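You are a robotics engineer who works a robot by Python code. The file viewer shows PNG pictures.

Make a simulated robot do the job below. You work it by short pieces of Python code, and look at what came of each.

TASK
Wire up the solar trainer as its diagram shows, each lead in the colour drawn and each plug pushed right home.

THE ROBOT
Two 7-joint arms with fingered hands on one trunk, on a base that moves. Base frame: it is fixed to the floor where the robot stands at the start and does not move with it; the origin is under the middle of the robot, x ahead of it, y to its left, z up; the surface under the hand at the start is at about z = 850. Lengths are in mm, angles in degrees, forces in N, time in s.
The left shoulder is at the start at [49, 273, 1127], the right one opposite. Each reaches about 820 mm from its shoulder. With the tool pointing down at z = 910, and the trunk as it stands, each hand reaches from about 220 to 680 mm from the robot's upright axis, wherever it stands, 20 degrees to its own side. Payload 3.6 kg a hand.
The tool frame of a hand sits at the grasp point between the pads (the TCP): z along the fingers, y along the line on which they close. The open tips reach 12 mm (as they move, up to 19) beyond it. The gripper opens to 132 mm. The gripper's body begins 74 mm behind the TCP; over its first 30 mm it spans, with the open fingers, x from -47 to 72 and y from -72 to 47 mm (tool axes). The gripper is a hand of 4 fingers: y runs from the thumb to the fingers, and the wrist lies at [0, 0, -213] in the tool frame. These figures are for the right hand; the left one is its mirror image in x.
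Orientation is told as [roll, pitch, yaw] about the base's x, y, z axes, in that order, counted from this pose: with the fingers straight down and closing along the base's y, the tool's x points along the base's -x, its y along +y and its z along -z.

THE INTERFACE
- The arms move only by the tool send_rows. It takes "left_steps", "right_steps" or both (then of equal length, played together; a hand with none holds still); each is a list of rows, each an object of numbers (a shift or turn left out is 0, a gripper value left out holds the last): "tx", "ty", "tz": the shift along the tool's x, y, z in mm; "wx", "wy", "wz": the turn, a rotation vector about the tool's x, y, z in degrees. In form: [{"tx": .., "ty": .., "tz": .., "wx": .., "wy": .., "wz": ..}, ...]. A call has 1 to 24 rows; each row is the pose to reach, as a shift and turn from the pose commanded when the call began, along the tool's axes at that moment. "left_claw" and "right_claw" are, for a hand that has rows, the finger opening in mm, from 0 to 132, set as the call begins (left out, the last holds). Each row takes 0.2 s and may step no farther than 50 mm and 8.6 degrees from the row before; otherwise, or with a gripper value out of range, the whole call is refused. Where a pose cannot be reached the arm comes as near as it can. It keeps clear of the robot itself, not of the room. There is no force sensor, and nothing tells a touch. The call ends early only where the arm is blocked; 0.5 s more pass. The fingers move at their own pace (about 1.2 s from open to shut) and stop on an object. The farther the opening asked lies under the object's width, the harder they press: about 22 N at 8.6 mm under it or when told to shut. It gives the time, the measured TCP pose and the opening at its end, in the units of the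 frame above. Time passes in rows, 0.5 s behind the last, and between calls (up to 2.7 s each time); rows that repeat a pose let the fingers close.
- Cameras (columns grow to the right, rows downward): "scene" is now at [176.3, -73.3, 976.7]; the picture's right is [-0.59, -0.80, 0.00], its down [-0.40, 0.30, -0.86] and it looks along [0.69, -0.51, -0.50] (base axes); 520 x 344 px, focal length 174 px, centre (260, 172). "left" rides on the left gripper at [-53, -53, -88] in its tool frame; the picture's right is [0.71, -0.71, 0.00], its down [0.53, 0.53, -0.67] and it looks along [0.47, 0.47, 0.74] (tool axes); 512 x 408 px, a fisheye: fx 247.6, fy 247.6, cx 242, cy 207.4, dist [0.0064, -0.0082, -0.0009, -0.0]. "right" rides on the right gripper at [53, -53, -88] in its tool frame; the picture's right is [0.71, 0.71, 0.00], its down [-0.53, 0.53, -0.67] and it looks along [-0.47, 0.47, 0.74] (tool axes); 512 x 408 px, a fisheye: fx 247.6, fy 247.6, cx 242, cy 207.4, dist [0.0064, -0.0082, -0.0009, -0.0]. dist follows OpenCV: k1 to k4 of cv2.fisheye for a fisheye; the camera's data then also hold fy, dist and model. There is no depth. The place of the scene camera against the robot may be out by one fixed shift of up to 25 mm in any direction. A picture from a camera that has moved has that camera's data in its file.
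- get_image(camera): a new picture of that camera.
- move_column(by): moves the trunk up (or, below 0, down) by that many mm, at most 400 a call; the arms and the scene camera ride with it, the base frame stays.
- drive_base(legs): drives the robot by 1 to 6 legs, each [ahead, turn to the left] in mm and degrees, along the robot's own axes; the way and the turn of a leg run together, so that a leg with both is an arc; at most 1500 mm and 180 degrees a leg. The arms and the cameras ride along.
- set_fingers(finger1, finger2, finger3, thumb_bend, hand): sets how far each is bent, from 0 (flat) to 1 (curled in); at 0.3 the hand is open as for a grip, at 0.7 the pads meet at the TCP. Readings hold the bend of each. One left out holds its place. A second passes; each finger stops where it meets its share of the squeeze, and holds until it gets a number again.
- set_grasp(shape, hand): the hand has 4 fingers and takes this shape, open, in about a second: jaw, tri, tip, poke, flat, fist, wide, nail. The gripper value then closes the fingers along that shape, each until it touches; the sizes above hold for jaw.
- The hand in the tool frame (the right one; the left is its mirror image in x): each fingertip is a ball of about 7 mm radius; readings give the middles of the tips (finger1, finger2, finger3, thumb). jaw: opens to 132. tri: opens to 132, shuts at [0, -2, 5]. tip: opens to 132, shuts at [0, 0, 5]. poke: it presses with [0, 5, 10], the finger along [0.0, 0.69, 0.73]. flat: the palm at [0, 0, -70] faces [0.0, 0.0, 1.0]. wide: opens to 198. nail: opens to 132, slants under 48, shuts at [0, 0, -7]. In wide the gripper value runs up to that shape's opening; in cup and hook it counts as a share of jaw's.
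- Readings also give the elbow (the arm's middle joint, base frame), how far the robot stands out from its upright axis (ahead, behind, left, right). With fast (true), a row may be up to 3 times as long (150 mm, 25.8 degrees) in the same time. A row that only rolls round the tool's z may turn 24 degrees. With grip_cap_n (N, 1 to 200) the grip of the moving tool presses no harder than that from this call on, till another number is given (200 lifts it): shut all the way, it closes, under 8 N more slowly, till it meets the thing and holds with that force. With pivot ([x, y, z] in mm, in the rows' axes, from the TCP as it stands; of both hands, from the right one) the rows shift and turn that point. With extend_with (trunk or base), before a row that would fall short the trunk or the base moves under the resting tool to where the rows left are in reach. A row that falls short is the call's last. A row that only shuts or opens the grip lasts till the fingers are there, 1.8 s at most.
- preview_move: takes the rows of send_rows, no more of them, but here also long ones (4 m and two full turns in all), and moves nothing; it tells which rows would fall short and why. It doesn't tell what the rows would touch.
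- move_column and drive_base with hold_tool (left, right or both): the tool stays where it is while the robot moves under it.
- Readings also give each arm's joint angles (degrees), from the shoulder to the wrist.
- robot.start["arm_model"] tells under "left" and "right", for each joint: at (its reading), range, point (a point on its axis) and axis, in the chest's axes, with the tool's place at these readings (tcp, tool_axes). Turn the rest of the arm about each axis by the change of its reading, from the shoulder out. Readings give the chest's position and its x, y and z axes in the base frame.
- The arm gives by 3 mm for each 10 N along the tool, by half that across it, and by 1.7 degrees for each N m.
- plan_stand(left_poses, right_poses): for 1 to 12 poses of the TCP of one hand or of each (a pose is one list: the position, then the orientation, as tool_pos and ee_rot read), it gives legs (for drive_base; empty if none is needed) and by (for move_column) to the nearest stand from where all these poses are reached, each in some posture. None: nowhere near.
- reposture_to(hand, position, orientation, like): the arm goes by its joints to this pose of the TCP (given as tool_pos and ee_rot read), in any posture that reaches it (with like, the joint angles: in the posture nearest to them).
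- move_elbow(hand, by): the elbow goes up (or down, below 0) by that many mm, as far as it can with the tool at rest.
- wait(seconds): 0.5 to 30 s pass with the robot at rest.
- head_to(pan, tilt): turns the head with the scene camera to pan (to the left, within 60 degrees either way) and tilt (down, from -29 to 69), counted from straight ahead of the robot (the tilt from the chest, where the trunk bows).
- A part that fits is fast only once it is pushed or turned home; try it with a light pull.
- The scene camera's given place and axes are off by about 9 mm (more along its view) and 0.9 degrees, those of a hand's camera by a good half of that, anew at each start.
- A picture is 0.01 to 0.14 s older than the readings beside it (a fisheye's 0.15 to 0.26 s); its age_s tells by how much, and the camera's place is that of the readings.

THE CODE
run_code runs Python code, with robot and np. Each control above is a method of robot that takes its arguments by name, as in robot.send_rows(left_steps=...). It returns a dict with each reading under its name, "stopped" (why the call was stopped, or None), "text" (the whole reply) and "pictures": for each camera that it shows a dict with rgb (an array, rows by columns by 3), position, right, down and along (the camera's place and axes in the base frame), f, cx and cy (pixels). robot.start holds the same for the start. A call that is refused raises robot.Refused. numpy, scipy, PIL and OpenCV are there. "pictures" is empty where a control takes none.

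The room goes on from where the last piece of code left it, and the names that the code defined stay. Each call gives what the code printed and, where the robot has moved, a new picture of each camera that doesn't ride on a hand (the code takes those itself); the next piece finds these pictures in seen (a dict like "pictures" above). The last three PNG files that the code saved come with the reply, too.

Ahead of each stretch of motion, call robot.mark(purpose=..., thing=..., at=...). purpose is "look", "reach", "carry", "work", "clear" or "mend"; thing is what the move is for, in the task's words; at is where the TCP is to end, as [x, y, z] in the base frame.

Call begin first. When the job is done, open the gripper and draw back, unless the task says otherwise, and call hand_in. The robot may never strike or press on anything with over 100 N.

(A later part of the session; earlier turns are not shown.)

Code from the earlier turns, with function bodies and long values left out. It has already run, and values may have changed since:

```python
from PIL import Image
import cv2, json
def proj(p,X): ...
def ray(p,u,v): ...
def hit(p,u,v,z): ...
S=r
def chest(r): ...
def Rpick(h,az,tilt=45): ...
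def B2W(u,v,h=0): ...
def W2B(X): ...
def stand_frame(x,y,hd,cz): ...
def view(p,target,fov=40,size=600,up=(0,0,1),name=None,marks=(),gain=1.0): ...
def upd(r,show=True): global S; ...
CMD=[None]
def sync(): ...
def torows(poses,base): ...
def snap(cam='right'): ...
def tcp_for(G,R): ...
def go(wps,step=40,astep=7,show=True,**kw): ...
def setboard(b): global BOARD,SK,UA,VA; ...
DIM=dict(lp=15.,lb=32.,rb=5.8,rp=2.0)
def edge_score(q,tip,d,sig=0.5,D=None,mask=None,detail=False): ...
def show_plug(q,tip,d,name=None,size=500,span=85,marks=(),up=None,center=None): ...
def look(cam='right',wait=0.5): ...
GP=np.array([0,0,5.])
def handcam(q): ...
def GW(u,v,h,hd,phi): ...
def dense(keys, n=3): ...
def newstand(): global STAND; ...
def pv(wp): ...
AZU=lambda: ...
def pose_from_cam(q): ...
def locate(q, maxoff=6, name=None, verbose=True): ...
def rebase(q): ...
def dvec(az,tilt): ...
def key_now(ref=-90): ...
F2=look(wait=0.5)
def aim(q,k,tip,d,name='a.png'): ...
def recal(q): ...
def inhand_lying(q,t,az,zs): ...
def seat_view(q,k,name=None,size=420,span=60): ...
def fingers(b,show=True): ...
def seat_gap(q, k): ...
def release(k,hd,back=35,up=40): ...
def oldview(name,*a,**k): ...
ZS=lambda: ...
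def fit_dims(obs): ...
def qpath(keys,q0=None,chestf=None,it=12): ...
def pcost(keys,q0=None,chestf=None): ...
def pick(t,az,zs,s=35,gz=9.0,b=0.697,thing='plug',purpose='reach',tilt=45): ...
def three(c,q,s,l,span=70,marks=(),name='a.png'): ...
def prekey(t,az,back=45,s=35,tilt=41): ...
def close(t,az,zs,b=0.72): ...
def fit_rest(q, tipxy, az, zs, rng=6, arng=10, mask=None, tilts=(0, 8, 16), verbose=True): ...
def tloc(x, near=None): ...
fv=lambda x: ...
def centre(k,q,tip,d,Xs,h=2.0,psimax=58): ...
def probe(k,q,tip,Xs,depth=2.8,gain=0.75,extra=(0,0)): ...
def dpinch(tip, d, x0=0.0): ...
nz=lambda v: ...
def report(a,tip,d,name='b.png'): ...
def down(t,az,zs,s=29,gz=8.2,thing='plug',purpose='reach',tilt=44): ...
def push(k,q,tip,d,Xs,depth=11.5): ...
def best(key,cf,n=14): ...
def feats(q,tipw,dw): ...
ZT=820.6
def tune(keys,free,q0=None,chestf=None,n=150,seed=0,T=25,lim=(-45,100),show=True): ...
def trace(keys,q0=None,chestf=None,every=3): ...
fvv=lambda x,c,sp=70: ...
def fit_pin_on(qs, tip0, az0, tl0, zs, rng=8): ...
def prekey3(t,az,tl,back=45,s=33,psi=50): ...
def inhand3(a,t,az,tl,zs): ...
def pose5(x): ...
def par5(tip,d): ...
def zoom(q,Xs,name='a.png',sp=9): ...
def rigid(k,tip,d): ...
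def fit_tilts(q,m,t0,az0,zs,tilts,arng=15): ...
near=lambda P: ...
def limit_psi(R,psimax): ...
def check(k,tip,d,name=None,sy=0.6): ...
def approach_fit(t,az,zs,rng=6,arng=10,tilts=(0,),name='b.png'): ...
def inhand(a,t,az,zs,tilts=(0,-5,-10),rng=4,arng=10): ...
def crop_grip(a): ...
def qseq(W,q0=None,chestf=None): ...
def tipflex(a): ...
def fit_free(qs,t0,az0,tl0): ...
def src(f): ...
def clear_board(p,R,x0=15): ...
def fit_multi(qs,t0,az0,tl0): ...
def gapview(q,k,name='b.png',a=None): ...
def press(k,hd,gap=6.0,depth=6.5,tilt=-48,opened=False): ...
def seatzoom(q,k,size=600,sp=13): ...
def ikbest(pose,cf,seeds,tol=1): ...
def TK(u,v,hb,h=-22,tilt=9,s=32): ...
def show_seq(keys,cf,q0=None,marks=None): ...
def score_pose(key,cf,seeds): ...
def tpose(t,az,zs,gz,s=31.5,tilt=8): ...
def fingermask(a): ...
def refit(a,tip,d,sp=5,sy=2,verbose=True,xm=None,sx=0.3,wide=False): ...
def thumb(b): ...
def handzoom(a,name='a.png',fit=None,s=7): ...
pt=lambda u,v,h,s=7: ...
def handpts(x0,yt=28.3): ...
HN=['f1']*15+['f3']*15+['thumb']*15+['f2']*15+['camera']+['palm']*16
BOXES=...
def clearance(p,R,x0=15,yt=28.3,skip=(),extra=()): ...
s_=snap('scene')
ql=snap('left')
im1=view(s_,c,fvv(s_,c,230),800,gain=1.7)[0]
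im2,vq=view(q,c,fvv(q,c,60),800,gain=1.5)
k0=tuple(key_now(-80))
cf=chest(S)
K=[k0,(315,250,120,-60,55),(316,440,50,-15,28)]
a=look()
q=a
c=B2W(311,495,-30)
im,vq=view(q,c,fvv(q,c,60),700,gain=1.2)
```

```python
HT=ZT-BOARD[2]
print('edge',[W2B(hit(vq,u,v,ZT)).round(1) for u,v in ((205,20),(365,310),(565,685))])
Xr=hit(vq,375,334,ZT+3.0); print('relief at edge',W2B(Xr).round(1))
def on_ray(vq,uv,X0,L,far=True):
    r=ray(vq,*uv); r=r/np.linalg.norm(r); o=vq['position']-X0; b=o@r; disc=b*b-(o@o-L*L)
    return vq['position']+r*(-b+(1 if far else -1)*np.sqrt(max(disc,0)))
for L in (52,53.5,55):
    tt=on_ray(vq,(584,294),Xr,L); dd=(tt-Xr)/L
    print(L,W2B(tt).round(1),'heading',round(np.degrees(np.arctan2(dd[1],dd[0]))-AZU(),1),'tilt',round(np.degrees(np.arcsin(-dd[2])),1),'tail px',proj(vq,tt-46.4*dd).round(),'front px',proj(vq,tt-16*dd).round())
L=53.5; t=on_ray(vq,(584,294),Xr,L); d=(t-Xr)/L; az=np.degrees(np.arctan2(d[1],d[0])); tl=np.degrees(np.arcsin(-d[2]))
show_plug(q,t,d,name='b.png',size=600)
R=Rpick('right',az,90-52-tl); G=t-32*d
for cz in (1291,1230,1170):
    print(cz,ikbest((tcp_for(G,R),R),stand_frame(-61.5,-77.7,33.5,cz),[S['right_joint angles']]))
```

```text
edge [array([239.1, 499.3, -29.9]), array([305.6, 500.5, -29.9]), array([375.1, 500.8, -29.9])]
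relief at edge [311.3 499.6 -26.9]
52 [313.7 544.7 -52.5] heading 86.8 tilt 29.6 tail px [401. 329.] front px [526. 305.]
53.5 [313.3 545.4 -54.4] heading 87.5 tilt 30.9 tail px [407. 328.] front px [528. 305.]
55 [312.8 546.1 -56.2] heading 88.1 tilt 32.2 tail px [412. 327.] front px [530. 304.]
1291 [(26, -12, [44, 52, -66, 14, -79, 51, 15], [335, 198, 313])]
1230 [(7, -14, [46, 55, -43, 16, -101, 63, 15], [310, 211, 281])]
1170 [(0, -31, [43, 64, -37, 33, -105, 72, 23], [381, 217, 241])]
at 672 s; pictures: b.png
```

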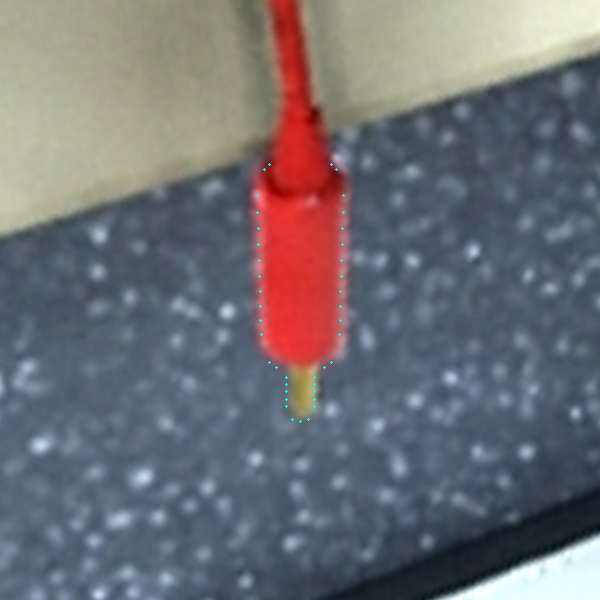

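```python
import inspect
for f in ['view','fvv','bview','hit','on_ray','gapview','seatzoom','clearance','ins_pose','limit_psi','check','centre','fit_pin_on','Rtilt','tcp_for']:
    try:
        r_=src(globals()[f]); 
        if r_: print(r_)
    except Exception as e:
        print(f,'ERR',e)
print(DIM, W2B(t), az, tl)
```

```text
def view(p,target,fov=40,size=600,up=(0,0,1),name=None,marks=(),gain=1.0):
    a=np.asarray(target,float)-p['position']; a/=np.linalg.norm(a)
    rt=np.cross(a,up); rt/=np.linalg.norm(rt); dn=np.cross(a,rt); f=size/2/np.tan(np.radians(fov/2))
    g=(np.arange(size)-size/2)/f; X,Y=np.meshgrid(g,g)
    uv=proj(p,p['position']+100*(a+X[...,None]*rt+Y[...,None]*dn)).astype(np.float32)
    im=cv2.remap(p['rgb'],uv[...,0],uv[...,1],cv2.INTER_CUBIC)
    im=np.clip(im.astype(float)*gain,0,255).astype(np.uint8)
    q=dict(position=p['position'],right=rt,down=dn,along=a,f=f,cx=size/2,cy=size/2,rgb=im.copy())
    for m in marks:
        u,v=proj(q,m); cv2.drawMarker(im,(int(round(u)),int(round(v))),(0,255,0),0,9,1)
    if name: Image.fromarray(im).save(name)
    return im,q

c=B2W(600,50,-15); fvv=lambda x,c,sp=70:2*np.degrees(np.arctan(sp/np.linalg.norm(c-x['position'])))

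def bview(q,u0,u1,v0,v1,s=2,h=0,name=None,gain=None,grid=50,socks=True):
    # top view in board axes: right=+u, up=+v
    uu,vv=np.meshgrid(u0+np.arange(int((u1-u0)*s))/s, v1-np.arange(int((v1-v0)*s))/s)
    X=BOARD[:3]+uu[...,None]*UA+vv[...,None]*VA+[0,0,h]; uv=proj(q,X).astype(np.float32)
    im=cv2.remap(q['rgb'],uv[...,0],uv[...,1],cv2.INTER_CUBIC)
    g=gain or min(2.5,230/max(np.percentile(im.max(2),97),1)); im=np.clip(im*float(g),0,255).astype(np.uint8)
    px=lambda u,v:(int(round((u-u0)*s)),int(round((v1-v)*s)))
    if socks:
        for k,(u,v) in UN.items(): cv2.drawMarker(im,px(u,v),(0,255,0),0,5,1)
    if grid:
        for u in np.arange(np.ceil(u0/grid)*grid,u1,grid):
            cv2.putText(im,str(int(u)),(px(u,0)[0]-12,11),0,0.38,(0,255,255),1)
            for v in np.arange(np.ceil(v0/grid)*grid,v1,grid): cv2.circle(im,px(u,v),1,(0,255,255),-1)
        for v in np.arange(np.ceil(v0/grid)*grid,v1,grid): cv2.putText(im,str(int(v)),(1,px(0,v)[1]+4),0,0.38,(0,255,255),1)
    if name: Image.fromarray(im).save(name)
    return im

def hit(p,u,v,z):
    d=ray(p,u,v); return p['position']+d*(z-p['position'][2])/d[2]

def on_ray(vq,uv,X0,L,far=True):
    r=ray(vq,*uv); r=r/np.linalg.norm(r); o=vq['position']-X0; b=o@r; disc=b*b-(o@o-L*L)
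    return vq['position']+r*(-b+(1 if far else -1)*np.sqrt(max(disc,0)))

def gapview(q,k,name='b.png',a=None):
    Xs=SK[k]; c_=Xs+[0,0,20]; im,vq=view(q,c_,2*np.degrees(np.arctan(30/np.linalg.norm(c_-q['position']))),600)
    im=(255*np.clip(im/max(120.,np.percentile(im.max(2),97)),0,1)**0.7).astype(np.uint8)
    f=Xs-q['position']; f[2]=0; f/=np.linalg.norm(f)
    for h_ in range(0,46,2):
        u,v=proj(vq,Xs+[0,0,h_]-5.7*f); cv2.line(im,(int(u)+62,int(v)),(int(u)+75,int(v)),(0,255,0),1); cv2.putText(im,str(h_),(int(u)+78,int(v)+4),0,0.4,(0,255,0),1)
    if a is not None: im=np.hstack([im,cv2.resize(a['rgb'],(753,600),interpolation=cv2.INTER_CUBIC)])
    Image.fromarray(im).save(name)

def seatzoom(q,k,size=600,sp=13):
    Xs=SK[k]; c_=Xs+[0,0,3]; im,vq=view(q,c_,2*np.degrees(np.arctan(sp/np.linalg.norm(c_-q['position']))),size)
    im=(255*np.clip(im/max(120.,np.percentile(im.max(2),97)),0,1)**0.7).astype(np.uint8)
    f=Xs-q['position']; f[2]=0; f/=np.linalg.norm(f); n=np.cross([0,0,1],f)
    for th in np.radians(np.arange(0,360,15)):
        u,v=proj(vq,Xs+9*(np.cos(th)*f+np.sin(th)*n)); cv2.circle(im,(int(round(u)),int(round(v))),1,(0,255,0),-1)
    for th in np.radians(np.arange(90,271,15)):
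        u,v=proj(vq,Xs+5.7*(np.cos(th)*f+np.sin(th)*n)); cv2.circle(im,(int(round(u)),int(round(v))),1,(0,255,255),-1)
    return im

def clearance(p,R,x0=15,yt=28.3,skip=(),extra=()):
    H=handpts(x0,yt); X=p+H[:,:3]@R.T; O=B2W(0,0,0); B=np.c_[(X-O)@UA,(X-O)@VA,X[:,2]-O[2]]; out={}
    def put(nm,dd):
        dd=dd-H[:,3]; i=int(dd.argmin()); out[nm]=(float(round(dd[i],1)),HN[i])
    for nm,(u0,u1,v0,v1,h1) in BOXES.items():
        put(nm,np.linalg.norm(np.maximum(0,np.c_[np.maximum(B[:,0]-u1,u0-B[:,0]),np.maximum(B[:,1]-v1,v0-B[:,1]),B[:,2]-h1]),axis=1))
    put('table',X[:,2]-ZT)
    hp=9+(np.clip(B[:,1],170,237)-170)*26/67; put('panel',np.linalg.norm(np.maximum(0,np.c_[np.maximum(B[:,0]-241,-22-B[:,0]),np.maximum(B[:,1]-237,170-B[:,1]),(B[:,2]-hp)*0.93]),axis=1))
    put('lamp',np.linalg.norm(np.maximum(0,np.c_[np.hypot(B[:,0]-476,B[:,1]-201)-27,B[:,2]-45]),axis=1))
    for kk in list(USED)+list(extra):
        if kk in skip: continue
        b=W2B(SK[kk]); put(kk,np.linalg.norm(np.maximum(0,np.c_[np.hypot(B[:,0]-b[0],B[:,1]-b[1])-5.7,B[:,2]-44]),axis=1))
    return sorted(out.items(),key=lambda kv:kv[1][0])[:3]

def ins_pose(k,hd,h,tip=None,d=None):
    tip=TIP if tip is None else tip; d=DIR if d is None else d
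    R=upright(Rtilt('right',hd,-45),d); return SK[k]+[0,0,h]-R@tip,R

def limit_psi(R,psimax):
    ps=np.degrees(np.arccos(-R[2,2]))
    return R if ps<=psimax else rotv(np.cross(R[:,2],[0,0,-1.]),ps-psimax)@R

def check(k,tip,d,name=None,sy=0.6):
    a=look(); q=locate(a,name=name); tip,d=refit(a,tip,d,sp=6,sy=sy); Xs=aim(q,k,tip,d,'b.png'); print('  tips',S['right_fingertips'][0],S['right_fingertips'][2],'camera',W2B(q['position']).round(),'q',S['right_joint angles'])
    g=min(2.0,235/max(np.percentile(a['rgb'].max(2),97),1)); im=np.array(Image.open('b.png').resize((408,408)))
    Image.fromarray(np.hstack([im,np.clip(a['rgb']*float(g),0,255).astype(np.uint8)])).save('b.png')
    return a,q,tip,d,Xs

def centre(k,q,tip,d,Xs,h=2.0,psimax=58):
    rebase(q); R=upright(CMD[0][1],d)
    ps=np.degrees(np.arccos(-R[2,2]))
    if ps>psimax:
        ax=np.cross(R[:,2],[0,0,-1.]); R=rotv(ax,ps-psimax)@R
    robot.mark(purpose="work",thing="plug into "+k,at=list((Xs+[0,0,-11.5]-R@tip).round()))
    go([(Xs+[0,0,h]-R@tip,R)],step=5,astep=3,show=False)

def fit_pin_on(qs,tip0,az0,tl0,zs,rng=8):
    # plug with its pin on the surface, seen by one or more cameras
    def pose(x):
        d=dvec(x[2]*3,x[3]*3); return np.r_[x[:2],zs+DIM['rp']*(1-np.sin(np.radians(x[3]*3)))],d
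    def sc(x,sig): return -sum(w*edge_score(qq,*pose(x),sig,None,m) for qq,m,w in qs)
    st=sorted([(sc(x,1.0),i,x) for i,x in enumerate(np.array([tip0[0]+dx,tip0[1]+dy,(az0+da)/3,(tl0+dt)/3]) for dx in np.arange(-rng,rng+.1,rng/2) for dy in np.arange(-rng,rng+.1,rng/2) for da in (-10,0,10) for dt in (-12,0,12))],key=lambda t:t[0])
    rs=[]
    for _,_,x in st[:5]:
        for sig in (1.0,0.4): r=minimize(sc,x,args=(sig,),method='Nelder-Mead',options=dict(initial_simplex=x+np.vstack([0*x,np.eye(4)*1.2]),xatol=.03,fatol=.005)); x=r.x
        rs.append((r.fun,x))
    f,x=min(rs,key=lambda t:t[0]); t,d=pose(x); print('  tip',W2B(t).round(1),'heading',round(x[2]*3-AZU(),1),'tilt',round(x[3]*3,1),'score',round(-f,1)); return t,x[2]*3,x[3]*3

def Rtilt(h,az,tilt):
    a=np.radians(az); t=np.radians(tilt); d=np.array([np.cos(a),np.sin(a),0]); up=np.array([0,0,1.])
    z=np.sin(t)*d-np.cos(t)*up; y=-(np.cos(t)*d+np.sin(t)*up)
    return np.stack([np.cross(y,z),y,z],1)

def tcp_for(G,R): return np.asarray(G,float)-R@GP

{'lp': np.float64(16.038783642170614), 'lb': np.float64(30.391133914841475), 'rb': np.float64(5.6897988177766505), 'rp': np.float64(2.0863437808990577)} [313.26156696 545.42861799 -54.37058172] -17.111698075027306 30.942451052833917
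at 672 s; pictures: none, as the robot has not moved
```

```python
a=snap('right'); sc_=snap('scene')
d=dvec(az,tl)
im1=show_plug(a,t,d,size=600,span=140)
im2=cv2.resize(a['rgb'],(753,600),interpolation=cv2.INTER_CUBIC)
Image.fromarray(np.hstack([im1,im2])).save('a.png')
Image.fromarray(cv2.resize(sc_['rgb'],None,fx=2.5,fy=2.5,interpolation=cv2.INTER_CUBIC)).save('b.png')
print(S['text'])
print(key_now(0), W2B(a['position']))
```

```text
clock: 672.0
left_tool_pos: [291.8, 145.3, 1371.7]
left_ee_rot: [0.0, 0.0, 33.3]
left_opening: 131.9
left_shape: jaw
left_bend: [0.3, 0.3, 0.3, 0.3]
left_fingertips: [[-73.4, 0.1, 4.8], [0.0, 72.2, 4.3], [73.3, 0.2, 5.2], [0.1, -73.0, 4.8]]
left_joint angles: [116.7, 23.1, -61.2, 63.1, -69.8, 112.2, -17.6]
left_elbow: [68.7, 288.9, 1469.7]
right_tool_pos: [640.3, -393.6, 904.3]
right_ee_rot: [-17.0, 0.1, 75.4]
right_opening: 13.3
right_shape: fingers
right_bend: [0.64, 0.92, 0.64, 0.6]
right_fingertips: [[16.3, -0.2, 5.0], [0.2, -16.1, -26.0], [-17.0, -0.3, 5.4], [1.1, -22.8, 4.8]]
right_joint angles: [16.6, 75.2, -33.6, 77.8, -115.0, 59.9, 54.8]
right_elbow: [336.8, -503.4, 1212.5]
trunk travel left (down, up): [-570.0, 106.0]
robot x, y, heading: [-61.5, -77.7, 33.5]
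stands out: [500.0, 261.0, 341.0, 729.0]
chest position: [-60.7, -78.4, 1292.2]
chest axes: [[0.8349, 0.5504, -0.0036], [-0.5504, 0.8349, 0.0001], [0.0031, 0.0019, 1.0]]
head pan, tilt: [-60.0, 50.1]
[np.float64(312.20803842686905), np.float64(440.58459718073175), np.float64(50.75399268642684), np.float64(-14.518883117760083), np.float64(28.025121382968162)] [367.01474454 467.64073543 151.26641854]
at 672 s; pictures: a.png, b.png
```

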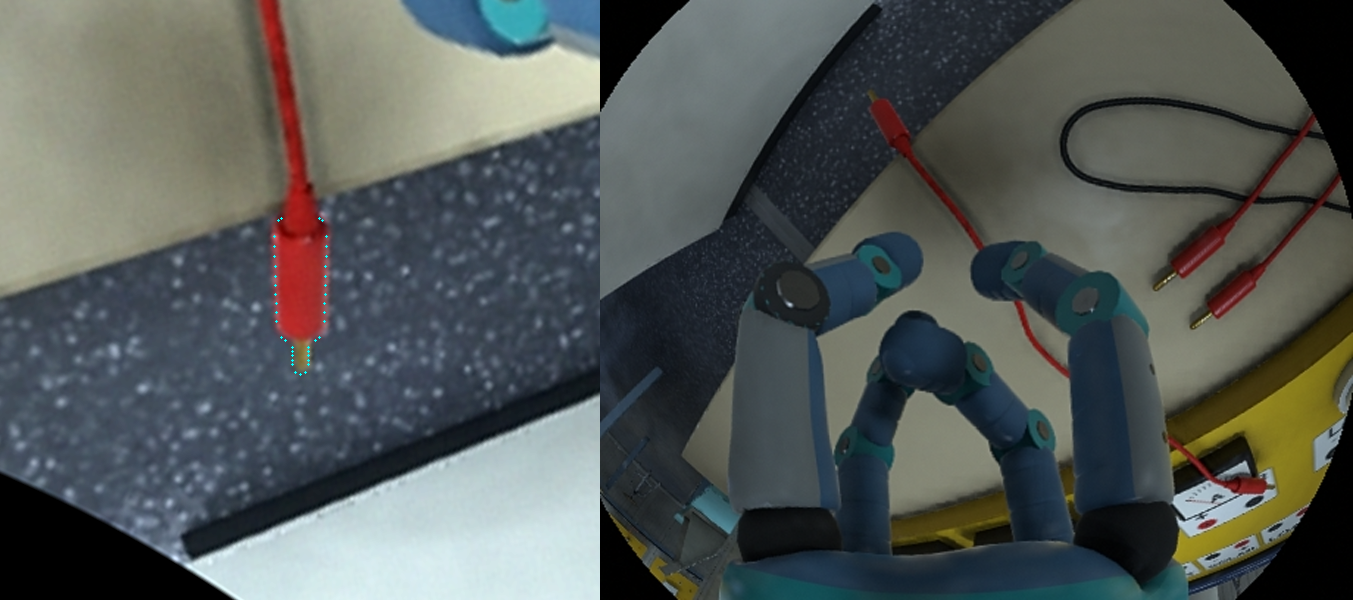

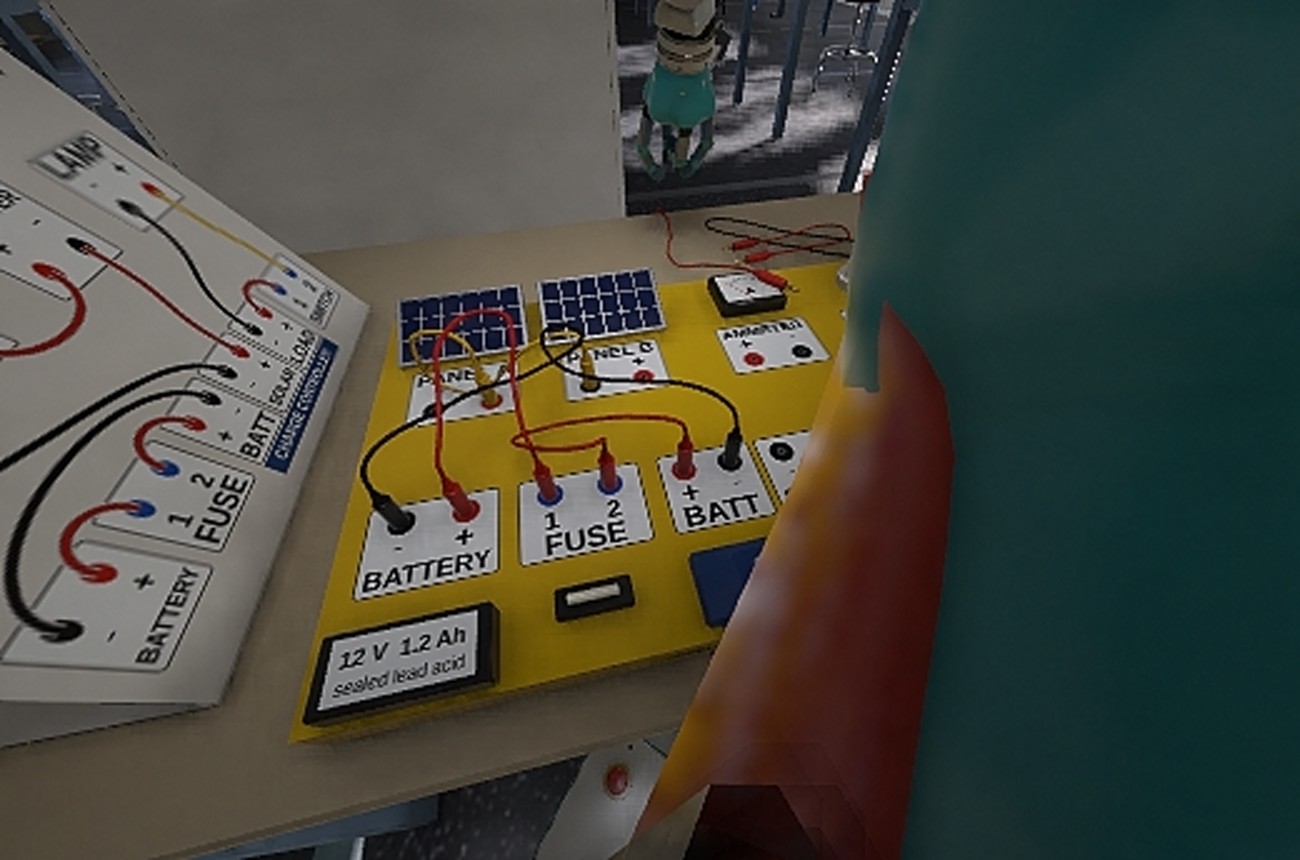

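```python
import linecache
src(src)
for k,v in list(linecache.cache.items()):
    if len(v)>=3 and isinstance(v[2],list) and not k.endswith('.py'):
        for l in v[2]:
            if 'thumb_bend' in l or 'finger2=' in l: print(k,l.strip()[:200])
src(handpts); print(HN if len(HN)<80 else set(HN)); print(BOXES)
```

```text
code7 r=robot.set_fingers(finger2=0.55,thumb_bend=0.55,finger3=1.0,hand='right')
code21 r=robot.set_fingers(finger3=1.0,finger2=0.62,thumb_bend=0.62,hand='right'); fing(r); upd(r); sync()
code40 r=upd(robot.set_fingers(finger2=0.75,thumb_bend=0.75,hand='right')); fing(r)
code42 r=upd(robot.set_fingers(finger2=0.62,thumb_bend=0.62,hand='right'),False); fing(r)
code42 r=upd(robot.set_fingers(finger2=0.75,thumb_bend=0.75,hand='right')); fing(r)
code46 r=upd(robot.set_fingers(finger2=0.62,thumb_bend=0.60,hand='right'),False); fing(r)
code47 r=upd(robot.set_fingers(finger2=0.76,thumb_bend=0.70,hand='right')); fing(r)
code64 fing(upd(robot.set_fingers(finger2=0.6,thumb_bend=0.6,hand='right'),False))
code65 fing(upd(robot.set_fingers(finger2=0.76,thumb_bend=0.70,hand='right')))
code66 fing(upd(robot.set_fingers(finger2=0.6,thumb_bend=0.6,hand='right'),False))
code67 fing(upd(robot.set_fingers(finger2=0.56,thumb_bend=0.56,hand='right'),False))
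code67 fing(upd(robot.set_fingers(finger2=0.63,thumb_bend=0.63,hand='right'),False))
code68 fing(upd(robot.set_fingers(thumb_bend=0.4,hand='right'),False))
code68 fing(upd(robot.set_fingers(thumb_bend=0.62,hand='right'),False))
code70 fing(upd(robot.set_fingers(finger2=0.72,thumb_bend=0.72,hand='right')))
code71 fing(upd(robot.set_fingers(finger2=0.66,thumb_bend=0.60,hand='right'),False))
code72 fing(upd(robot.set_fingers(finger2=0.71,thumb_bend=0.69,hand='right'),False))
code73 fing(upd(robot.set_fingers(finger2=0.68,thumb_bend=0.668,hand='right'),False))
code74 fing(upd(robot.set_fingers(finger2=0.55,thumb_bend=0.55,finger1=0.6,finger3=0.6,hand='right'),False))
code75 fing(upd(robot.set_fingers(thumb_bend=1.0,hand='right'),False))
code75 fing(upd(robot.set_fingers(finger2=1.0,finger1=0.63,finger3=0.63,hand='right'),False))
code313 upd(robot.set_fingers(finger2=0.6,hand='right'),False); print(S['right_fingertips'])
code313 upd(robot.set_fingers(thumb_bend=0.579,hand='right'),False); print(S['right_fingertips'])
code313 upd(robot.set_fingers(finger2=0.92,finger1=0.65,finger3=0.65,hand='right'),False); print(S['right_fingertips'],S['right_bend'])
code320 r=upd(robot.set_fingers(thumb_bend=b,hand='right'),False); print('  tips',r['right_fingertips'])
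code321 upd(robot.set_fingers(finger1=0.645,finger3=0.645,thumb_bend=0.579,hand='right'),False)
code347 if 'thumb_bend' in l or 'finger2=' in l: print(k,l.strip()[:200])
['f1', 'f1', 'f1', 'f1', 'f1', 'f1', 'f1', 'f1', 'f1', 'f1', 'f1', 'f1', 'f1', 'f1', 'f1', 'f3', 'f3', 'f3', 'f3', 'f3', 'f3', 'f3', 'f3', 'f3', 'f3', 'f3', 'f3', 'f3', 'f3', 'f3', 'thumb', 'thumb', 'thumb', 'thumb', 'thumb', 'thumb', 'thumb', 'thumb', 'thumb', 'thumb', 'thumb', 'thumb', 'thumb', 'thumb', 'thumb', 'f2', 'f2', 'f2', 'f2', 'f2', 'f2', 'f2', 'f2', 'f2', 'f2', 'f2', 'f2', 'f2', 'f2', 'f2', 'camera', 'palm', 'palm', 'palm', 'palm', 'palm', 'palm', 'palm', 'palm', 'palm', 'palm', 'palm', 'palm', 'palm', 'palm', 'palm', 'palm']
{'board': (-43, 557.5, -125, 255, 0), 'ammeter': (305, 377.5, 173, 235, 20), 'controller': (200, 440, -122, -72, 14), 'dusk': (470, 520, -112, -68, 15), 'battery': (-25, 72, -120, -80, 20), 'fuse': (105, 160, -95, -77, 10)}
at 672 s; pictures: none, as the robot has not moved
```

```python
import re
d=dvec(az,tl); G=t-32*d
robot.mark(purpose="mend",thing="red lead, plug hanging at the far edge",at=list(G.round()))
upd(robot.set_fingers(finger2=1.0,finger1=0.635,finger3=0.635,hand='right'),False); print(S['right_fingertips'],S['right_bend'])
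upd(robot.set_fingers(thumb_bend=1.0,hand='right'),False); print(S['right_fingertips'],S['right_bend'])
upd(robot.move_column(by=-122,hold_tool='right')); newstand(); sync()
print(S['right_fingertips'],S['right_bend'])
a=look(); q=locate(a)
im1=show_plug(q,t,d,size=600,span=140)
im2=cv2.resize(a['rgb'],(753,600),interpolation=cv2.INTER_CUBIC)
Image.fromarray(np.hstack([im1,im2])).save('a.png'); print(key_now(0))
```

```text
[[17.8, 0.1, 4.9], [-0.3, -18.3, -36.1], [-19.5, 0.7, 4.4], [1.1, -22.8, 4.8]] [0.63, 0.98, 0.63, 0.6]
[[17.8, 0.1, 4.9], [-0.7, -16.6, -38.0], [-19.5, 0.7, 4.4], [0.0, 5.3, -10.1]] [0.63, 1.0, 0.63, 0.74]
t 677.0 stop None pos [640.3, -393.6, 905.8] [-16.9, 0.1, 75.3] q [17.0, 89.4, -26.4, 88.5, -104.0, 68.6, 55.6] elb [337.9, -524.7, 1167.7] chest [-58.0, -76.8, 1172.6] [-61.5, -77.7, 33.5]
[[17.8, 0.1, 4.9], [0.6, -15.3, -38.4], [-19.5, 0.7, 4.4], [0.1, 14.5, -15.6]] [0.63, 1.0, 0.63, 0.86]
located by 2 sockets: shift [-0.   0.2 -0. ] rot [-0.   -0.01  0.01] rms 0.04
[np.float64(312.225761686074), np.float64(439.59217881938287), np.float64(50.5538196816683), np.float64(-14.699999999999989), np.float64(28.099975726997055)]
at 678 s; pictures: scene, a.png
```

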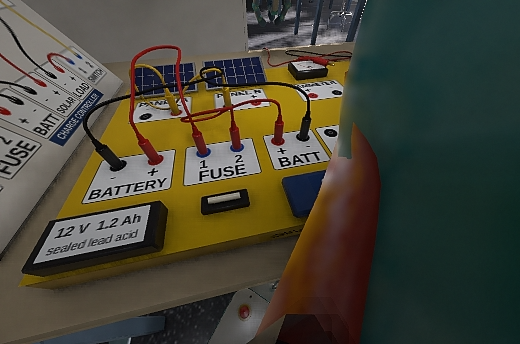

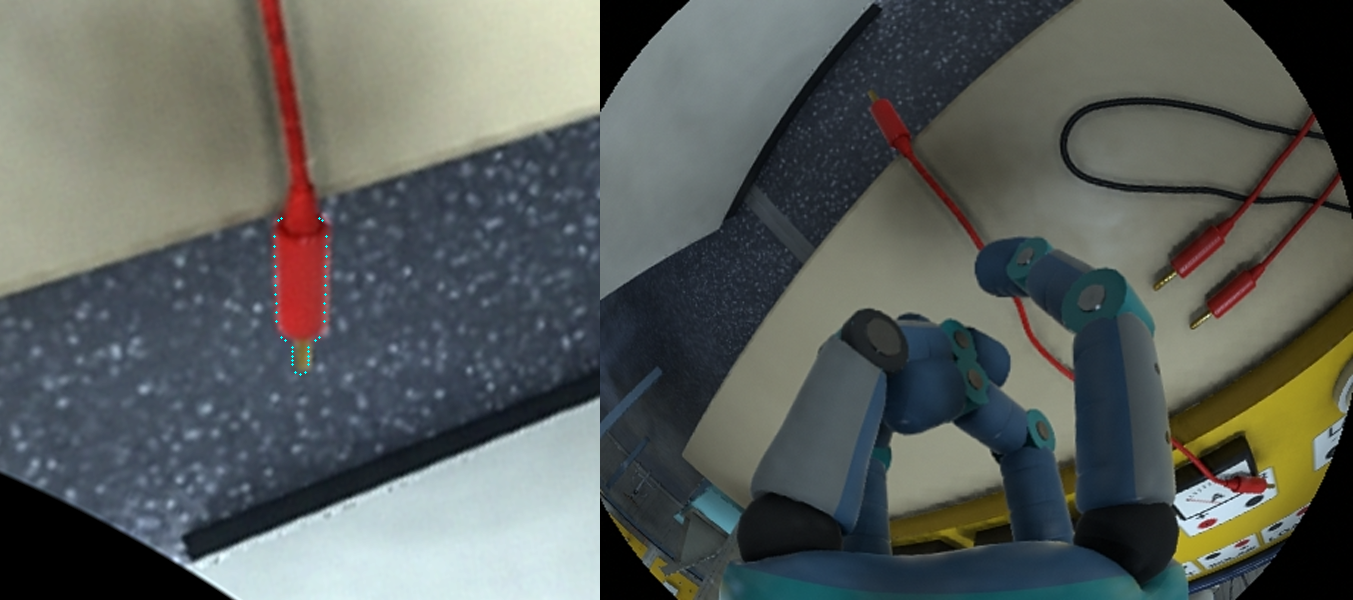

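```python
print(S['right_fingertips'],S['right_bend'])
ims=[cv2.resize(x['rgb'][100:330,130:360],None,fx=3,fy=3,interpolation=cv2.INTER_CUBIC) for x in (a,F2)]
Image.fromarray(np.hstack(ims)).save('a.png')
```

```text
[[17.8, 0.1, 4.9], [0.6, -15.3, -38.4], [-19.5, 0.7, 4.4], [0.1, 14.5, -15.6]] [0.63, 0.99, 0.63, 0.88]
at 678 s; pictures: a.png
```

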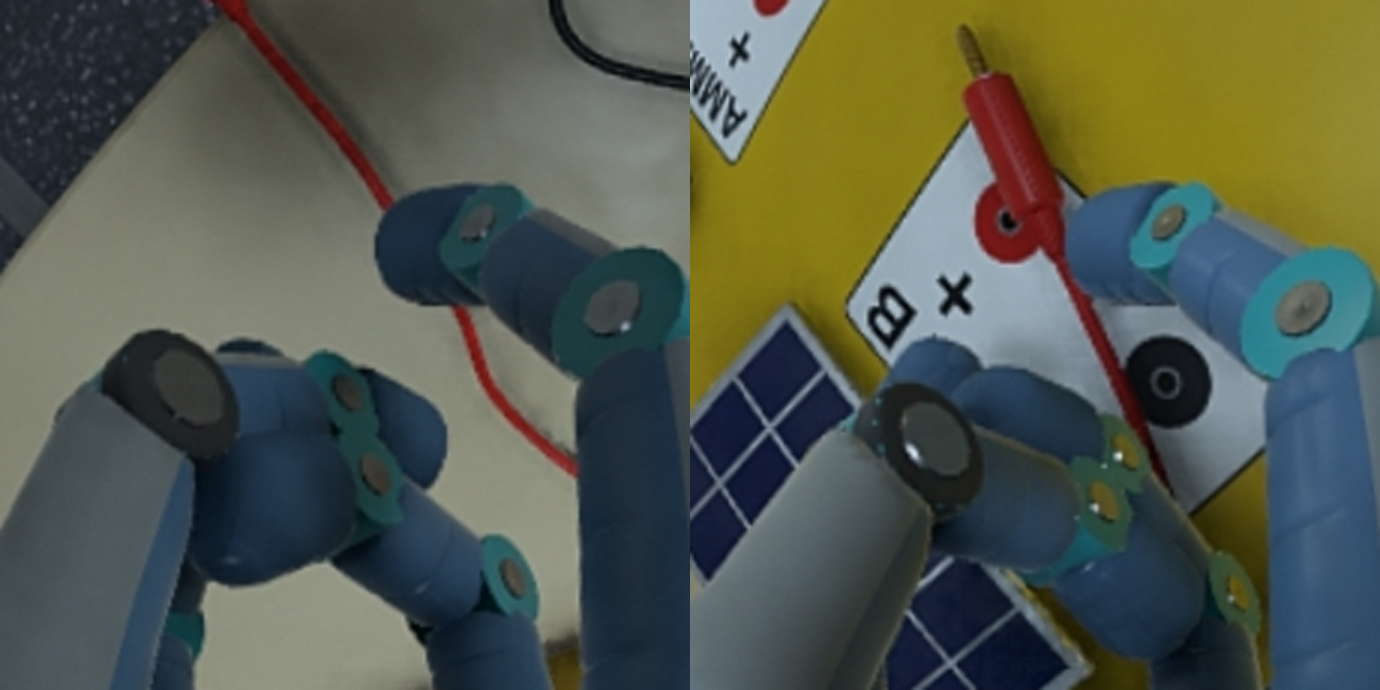

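```python
upd(robot.set_fingers(finger2=0.6,thumb_bend=0.58,hand='right'),False); print(S['right_fingertips'],S['right_bend'])
upd(robot.set_fingers(thumb_bend=1.0,hand='right'),False); print(S['right_fingertips'],S['right_bend'])
upd(robot.set_fingers(finger2=1.0,hand='right'),False); print(S['right_fingertips'],S['right_bend'])
G=t-32*d; b=W2B(G); print(b)
kp=(b[0],b[1],b[2],az,45-(90-52-tl))
k1=(b[0],b[1]-6,b[2]+28,az,kp[4])
cf=chest(S) if False else stand_frame(-61.5,-77.7,33.5,1172.6)
show_seq([key_now(0),k1,kp],cf)
print(pv(dense([key_now(0),k1,kp])))
```

```text
[[17.8, 0.1, 4.9], [0.3, -8.4, -24.5], [-19.5, 0.7, 4.4], [-0.5, -4.9, -4.2]] [0.63, 0.89, 0.63, 0.86]
[[17.8, 0.1, 4.9], [0.3, 1.2, -20.6], [-19.5, 0.7, 4.4], [-0.2, 1.7, -6.0]] [0.63, 0.83, 0.63, 0.68]
[[17.8, 0.1, 4.9], [-0.3, 2.0, -22.2], [-19.5, 0.7, 4.4], [0.3, 4.7, -6.7]] [0.63, 0.84, 0.63, 0.72]
[312.06038174 518.00902204 -37.91692218]
    [312 512 -10 -17  38] [  40   68  -34   42 -105   76   28] min|q6| 71 step 21 err 0 margin 39 elbow [404 215 253]
    [312 518 -38 -17  38] [  43   63  -35   32 -107   72   23] min|q6| 72 step 6 err 0 margin 30 elbow [378 217 240]
  preview 5 rows: every row is in reach
True
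at 681 s; pictures: scene
```

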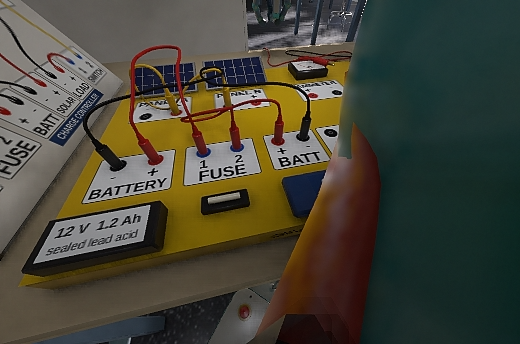

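```python
def st(): print(S['right_fingertips'],S['right_bend'])
upd(robot.set_fingers(thumb_bend=0.55,hand='right'),False); st()
if S['right_fingertips'][3][1]>-22: upd(robot.wait(seconds=0.5),False); st()
assert S['right_fingertips'][3][1]<-22
upd(robot.set_fingers(finger2=0.58,hand='right'),False); st()
if S['right_fingertips'][1][1]<18: upd(robot.wait(seconds=0.7),False); st()
```

```text
[[17.8, 0.1, 4.9], [-0.5, -7.2, -27.0], [-19.5, 0.7, 4.4], [0.0, -23.4, 4.3]] [0.63, 0.9, 0.63, 0.59]
[[17.8, 0.1, 4.9], [-0.2, -0.5, -16.3], [-19.5, 0.7, 4.4], [0.3, -32.5, 4.7]] [0.63, 0.81, 0.63, 0.54]
[[17.8, 0.1, 4.9], [0.2, 10.0, -8.1], [-19.5, 0.7, 4.4], [0.3, -32.5, 4.7]] [0.63, 0.74, 0.63, 0.54]
at 684 s; pictures: scene
```

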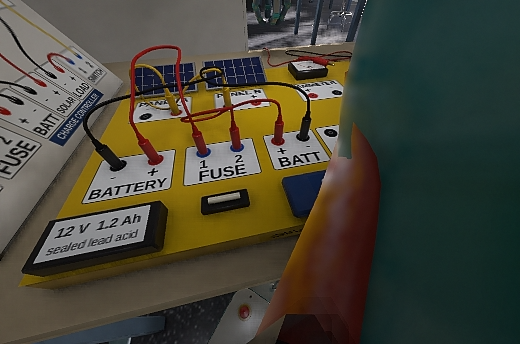

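```python
k1=(b[0],b[1]-8,b[2]+36,az,kp[4])
go(dense([key_now(0),k1]),step=30,grip_cap_n=200); st()
```

```text
t 686.0 stop None pos [708.8, -412.0, 853.9] [-7.2, -0.1, 73.0] q [40.3, 68.7, -34.1, 43.4, -105.6, 76.7, 28.8] elb [396.9, -429.0, 1107.0] chest [-58.0, -76.9, 1172.6] [-61.6, -77.7, 33.5]
  meas-cmd [-0.5 -0.6  0.4] [ 0.1 -0.2  0.1]
[[17.8, 0.1, 4.9], [0.0, 27.9, 5.9], [-19.5, 0.7, 4.4], [0.3, -32.5, 4.7]] [0.63, 0.58, 0.63, 0.54]
at 686 s; pictures: scene
```

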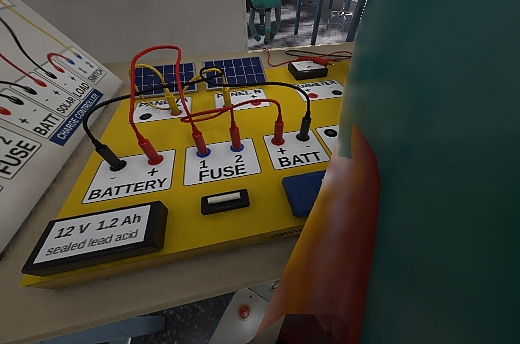

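```python
upd(robot.set_fingers(thumb_bend=1.0,hand='right'),False); st()
for i in range(4):
    if S['right_bend'][3]>0.95: break
    upd(robot.wait(seconds=0.7),False); st()
assert S['right_bend'][3]>0.93
upd(robot.set_fingers(finger2=1.0,hand='right'),False); st()
a_far=q
a=look(wait=1.0); st()
im1=show_plug(a,t,d,size=600,span=100)
im2=cv2.resize(a['rgb'],(753,600),interpolation=cv2.INTER_CUBIC)
Image.fromarray(np.hstack([im1,im2])).save('a.png'); print(key_now(0))
```

```text
[[17.8, 0.1, 4.9], [0.0, 27.9, 5.9], [-19.5, 0.7, 4.4], [-0.5, 23.1, -29.9]] [0.63, 0.58, 0.63, 1.0]
[[17.8, 0.1, 4.9], [0.4, -0.6, -9.8], [-19.5, 0.7, 4.4], [0.3, 21.4, -34.1]] [0.63, 0.79, 0.63, 1.0]
[[17.8, 0.1, 4.9], [-0.6, -4.6, -17.7], [-19.5, 0.7, 4.4], [-0.2, 23.4, -36.9]] [0.63, 0.84, 0.63, 1.0]
[np.float64(312.0603817420011), np.float64(510.0090220375679), np.float64(-1.9169221846360642), np.float64(-17.111698075027306), np.float64(37.94245105283392)]
at 690 s; pictures: scene, a.png
```

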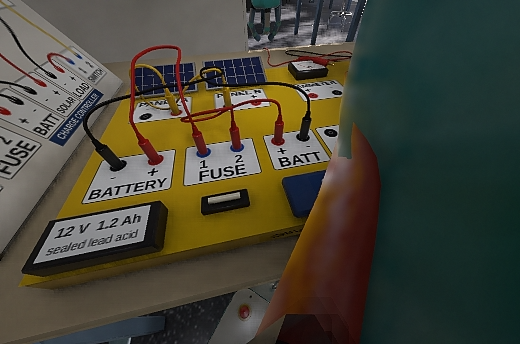

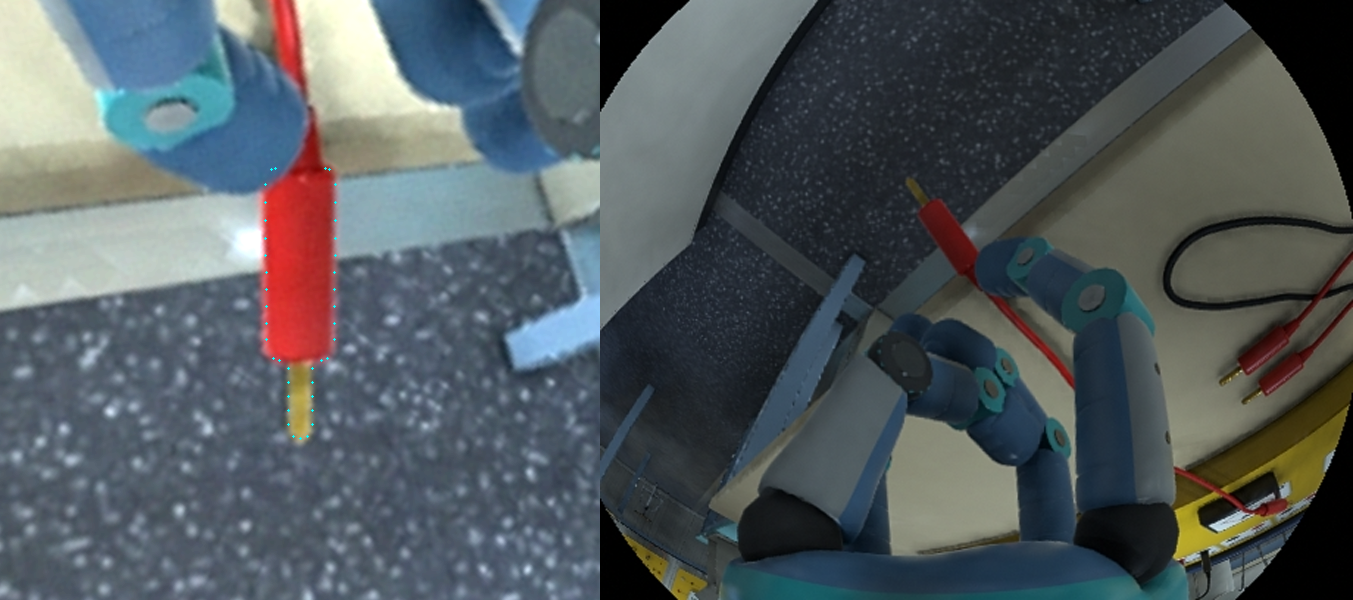

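```python
a_mid=a
t,az,tl=fit_free([(a_far,None,1),(a_mid,fingermask(a_mid),1)],t,az,tl)
d=dvec(az,tl); R=Rpick('right',az,90-50-tl); G=t-32*d
robot.mark(purpose="reach",thing="red lead, plug hanging at the far edge",at=list(tcp_for(G,R).round()))
go([(tcp_for(G+[0,0,12],R),R),(tcp_for(G,R),R)],step=13)
a=look(); st()
t2,az2,tl2=fit_free([(a_far,None,1),(a_mid,fingermask(a_mid),1),(a,fingermask(a),1)],t,az,tl)
pos,Rm=pose_from_cam(a); tip,dd=Rm.T@(t2-pos),Rm.T@dvec(az2,tl2); print(par5(tip,dd).round(1))
tip1,d1=refit(a,tip,dd,sx=1.0)
report(a,tip,dd)
```

```text
two-view: tip [312.4 545.1 -55.9] heading 88.3 tilt 31.1 axis over table at s=32 -9.5 score 121.9
t 691.8 stop None pos [716.0, -411.6, 816.8] [-8.9, -0.2, 73.8] q [41.0, 64.0, -35.4, 36.1, -107.0, 70.8, 24.9] elb [399.1, -411.6, 1090.6] chest [-57.8, -76.7, 1172.6] [-61.5, -77.7, 33.5]
  meas-cmd [-0.7  1.2  0.8] [ 0.2 -0.1  0.1]
[[17.8, 0.1, 4.9], [0.0, -3.9, -22.3], [-19.5, 0.7, 4.4], [0.2, 23.7, -36.9]] [0.63, 0.86, 0.63, 1.0]
  two-view: tip [312.4 545.2 -57.6] heading 87.0 tilt 28.5 axis over table at s=32 -12.4 score 165.1
[33.4  4.2 -1.  52.4  1.3]
  refit along,delta,x,psi,yaw [32.3  3.7 -0.3 53.   1.8] tip [  0.7 -23.5  27.4] score 54.5
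  along 33.4 offset x -1.0 dpinch 2.2 psi 52.0 tips [17.8, 0.1, 4.9] [-19.5, 0.7, 4.4] half 18.65
at 692 s; pictures: scene, b.png
```

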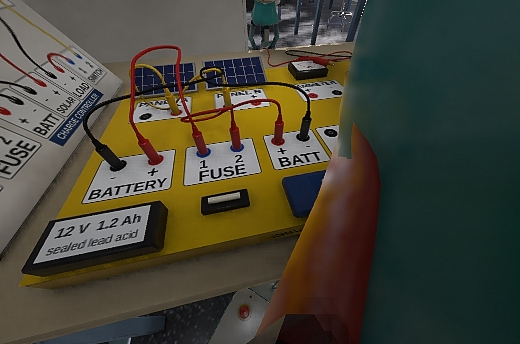

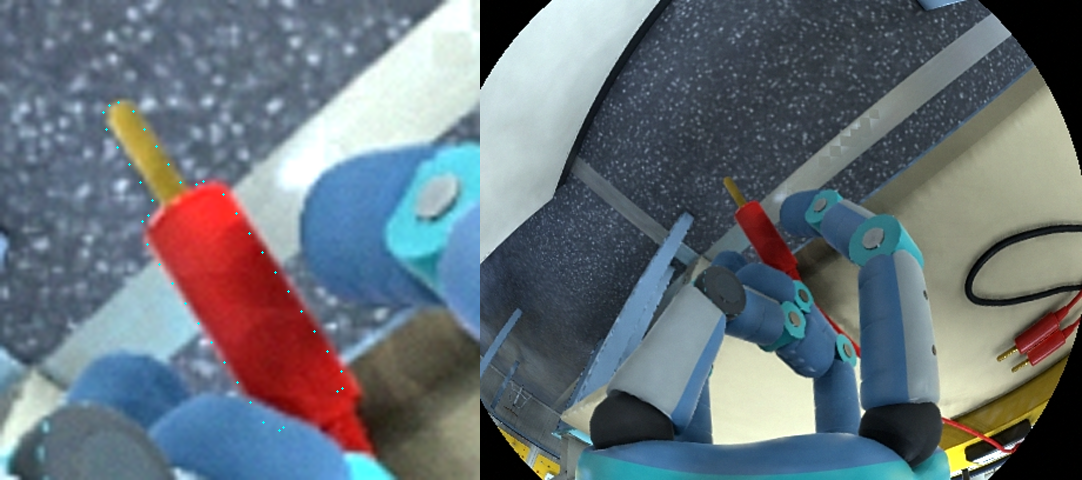

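```python
a_near=a
for vs in ([(a_mid,fingermask(a_mid),1),(a_near,fingermask(a_near),1)],[(a_far,None,1),(a_near,fingermask(a_near),1)],[(a_near,fingermask(a_near),1)],[(a_mid,fingermask(a_mid),1)]):
    t3,az3,tl3=fit_free(vs,t2,az2,tl2); print(par5(Rm.T@(t3-pos),Rm.T@dvec(az3,tl3)).round(1))
for xm in (-3,-2,-1,0,1,2,3): print(xm,end=''); refit(a,tip1,d1,xm=xm,sx=0.1)
handzoom(a,'a.png',fit=(tip1,d1))
```

```text
two-view: tip [310.5 544.6 -62.2] heading 86.5 tilt 27.5 axis over table at s=32 -17.5 score 111.4
[34.9  9.2 -3.2 53.5  1.8]
  two-view: tip [312.6 544.9 -57.8] heading 87.0 tilt 29.7 axis over table at s=32 -12.1 score 107.4
[33.3  3.8 -0.8 51.2  1.3]
  two-view: tip [314.1 545.  -55. ] heading 87.6 tilt 29.8 axis over table at s=32 -9.2 score 55.6
[32.   1.3  1.  51.1  0.8]
  two-view: tip [310.  545.1 -63.5] heading 85.7 tilt 27.2 axis over table at s=32 -19.0 score 60.9
[35.9 10.3 -4.1 53.7  2.5]
-3  refit along,delta,x,psi,yaw [33.9  9.  -3.  55.   2.8] tip [ -1.4 -22.6  31.9] score 54.9
-2  refit along,delta,x,psi,yaw [34.   7.3 -2.  53.2  1.7] tip [ -1.  -22.8  31.2] score 54.6
-1  refit along,delta,x,psi,yaw [32.8  5.2 -1.  54.1  2.3] tip [  0.3 -23.5  28.5] score 54.4
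0  refit along,delta,x,psi,yaw [32.1  3.3  0.  53.8  2.2] tip [  1.3 -24.   26.6] score 55.2
1  refit along,delta,x,psi,yaw [32.   1.4  1.  51.6  1. ] tip [  1.6 -24.2  25.9] score 55.5
2  refit along,delta,x,psi,yaw [31.3 -0.1  2.  52.4  0.7] tip [  2.4 -24.9  24. ] score 54.9
3  refit along,delta,x,psi,yaw [31.1 -2.1  3.  50.  -0.3] tip [  2.8 -25.2  23.3] score 52.6
at 692 s; pictures: a.png
```

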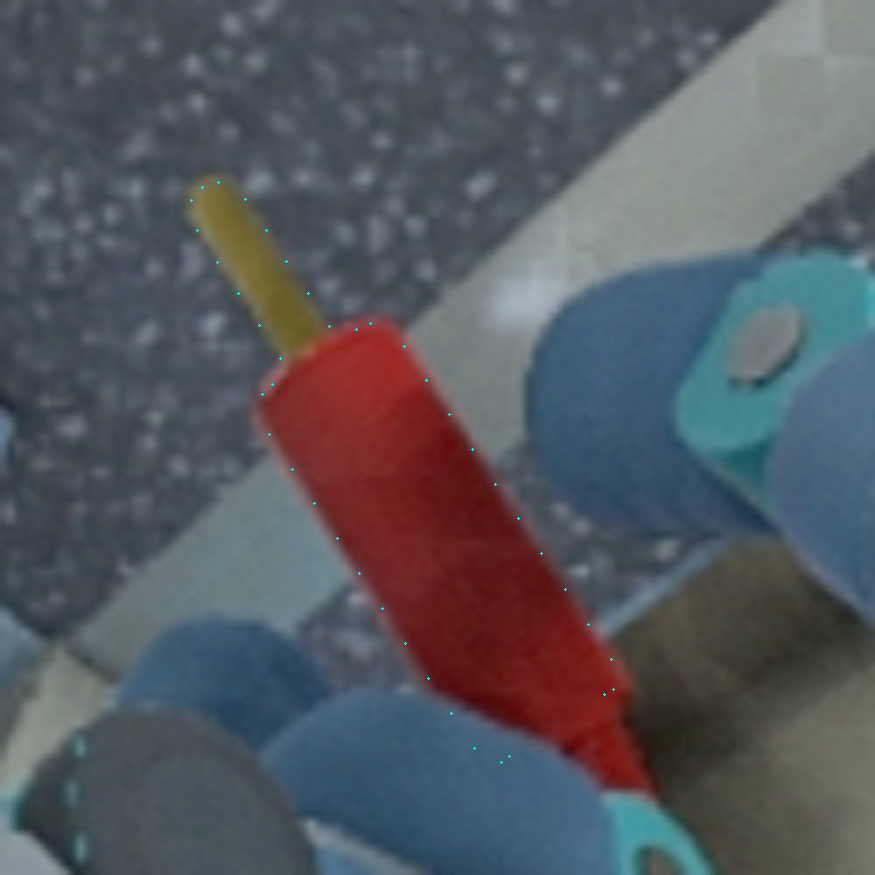

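```python
p_,Rc=CMD[0]; e=Rc@np.array([0,np.cos(np.radians(52)),np.sin(np.radians(52))])
G1=p_+Rc@GP+3.5*e; R1=Rpick('right',az,90-50-tl-1.5)
go([(tcp_for(G1,R1),R1)],show=False)
fingers(0.692)
a=look(); st(); f=S['right_fingertips']; xm=(f[0][0]+f[2][0])/2
TIP,DIR=refit(a,*pose5([32,0.5,xm,53.5,0.5]),xm=xm,wide=True); report(a,TIP,DIR)
```

```text
tips [8.1, 0.0, 7.0] [-7.8, 0.4, 5.3]
[[6.6, -0.3, 4.9], [-0.4, -4.6, -21.9], [-7.7, 0.2, 5.9], [0.6, 22.7, -38.1]] [0.7, 0.87, 0.7, 1.0]
  refit along,delta,x,psi,yaw [31.6 -2.3 -0.5 51.1  3.5] tip [  1.4 -26.   23. ] score 24.7
  along 31.5 offset x -0.5 dpinch -3.3 psi 51.0 tips [6.6, -0.3, 4.9] [-7.7, 0.2, 5.9] half 7.15
at 695 s; pictures: scene, b.png
```

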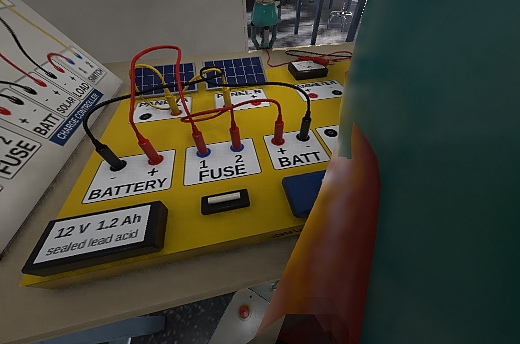

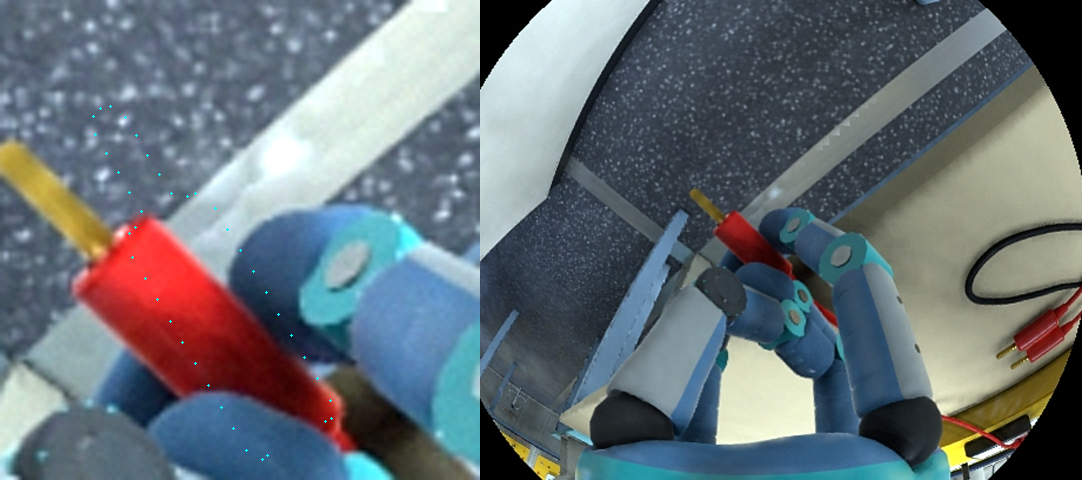

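```python
best_=[]
for ps in (60,70,80):
    for de in (-6,-10):
        tp_,dd_=refit(a,*pose5([32,de,xm,ps,0]),sx=1.0,sp=12,sy=4,wide=False)
        best_.append((edge_score(handcam(a),tp_,dd_,0.4,None,fingermask(a)),tp_,dd_))
_,tp_,dd_=max(best_,key=lambda x:x[0]); report(a,tp_,dd_)
pos,Rm=pose_from_cam(a); print([W2B(pos+Rm@(tp_-s_*dd_)).round(1) for s_ in (0,32,46,56)])
print('before',[W2B(t2-s_*dvec(az2,tl2)).round(1) for s_ in (0,32,46,56)])
```

```text
refit along,delta,x,psi,yaw [33.7 -8.8 -0.5 70.6 -3. ] tip [ -2.2 -34.7   7.8] score 49.9
  refit along,delta,x,psi,yaw [ 34.1 -10.2   0.1  70.5  -2.7] tip [ -1.5 -35.5   6.8] score 50.5
  refit along,delta,x,psi,yaw [33.8 -8.7 -0.5 71.2 -2.7] tip [ -2.1 -34.7   7.7] score 50.2
  refit along,delta,x,psi,yaw [ 34.3 -10.    0.1  71.8  -2. ] tip [ -1.1 -35.6   6.2] score 50.8
  refit along,delta,x,psi,yaw [33.9 -8.4 -0.7 73.  -1.7] tip [ -1.6 -34.9   6.9] score 50.0
  refit along,delta,x,psi,yaw [34.4 -9.9  0.  72.6 -1.5] tip [ -0.9 -35.7   5.8] score 50.7
  along 34.4 offset x 0.0 dpinch -9.8 psi 73.0 tips [6.6, -0.3, 4.9] [-7.7, 0.2, 5.9] half 7.15
[array([310.9, 552.3, -37. ]), array([310.9, 520.8, -31.6]), array([310.8, 507. , -29.2]), array([310.8, 497.1, -27.5])]
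before [array([312.4, 545.2, -57.6]), array([310.9, 517.2, -42.3]), array([310.2, 504.9, -35.6]), array([309.8, 496.1, -30.8])]
at 695 s; pictures: b.png
```

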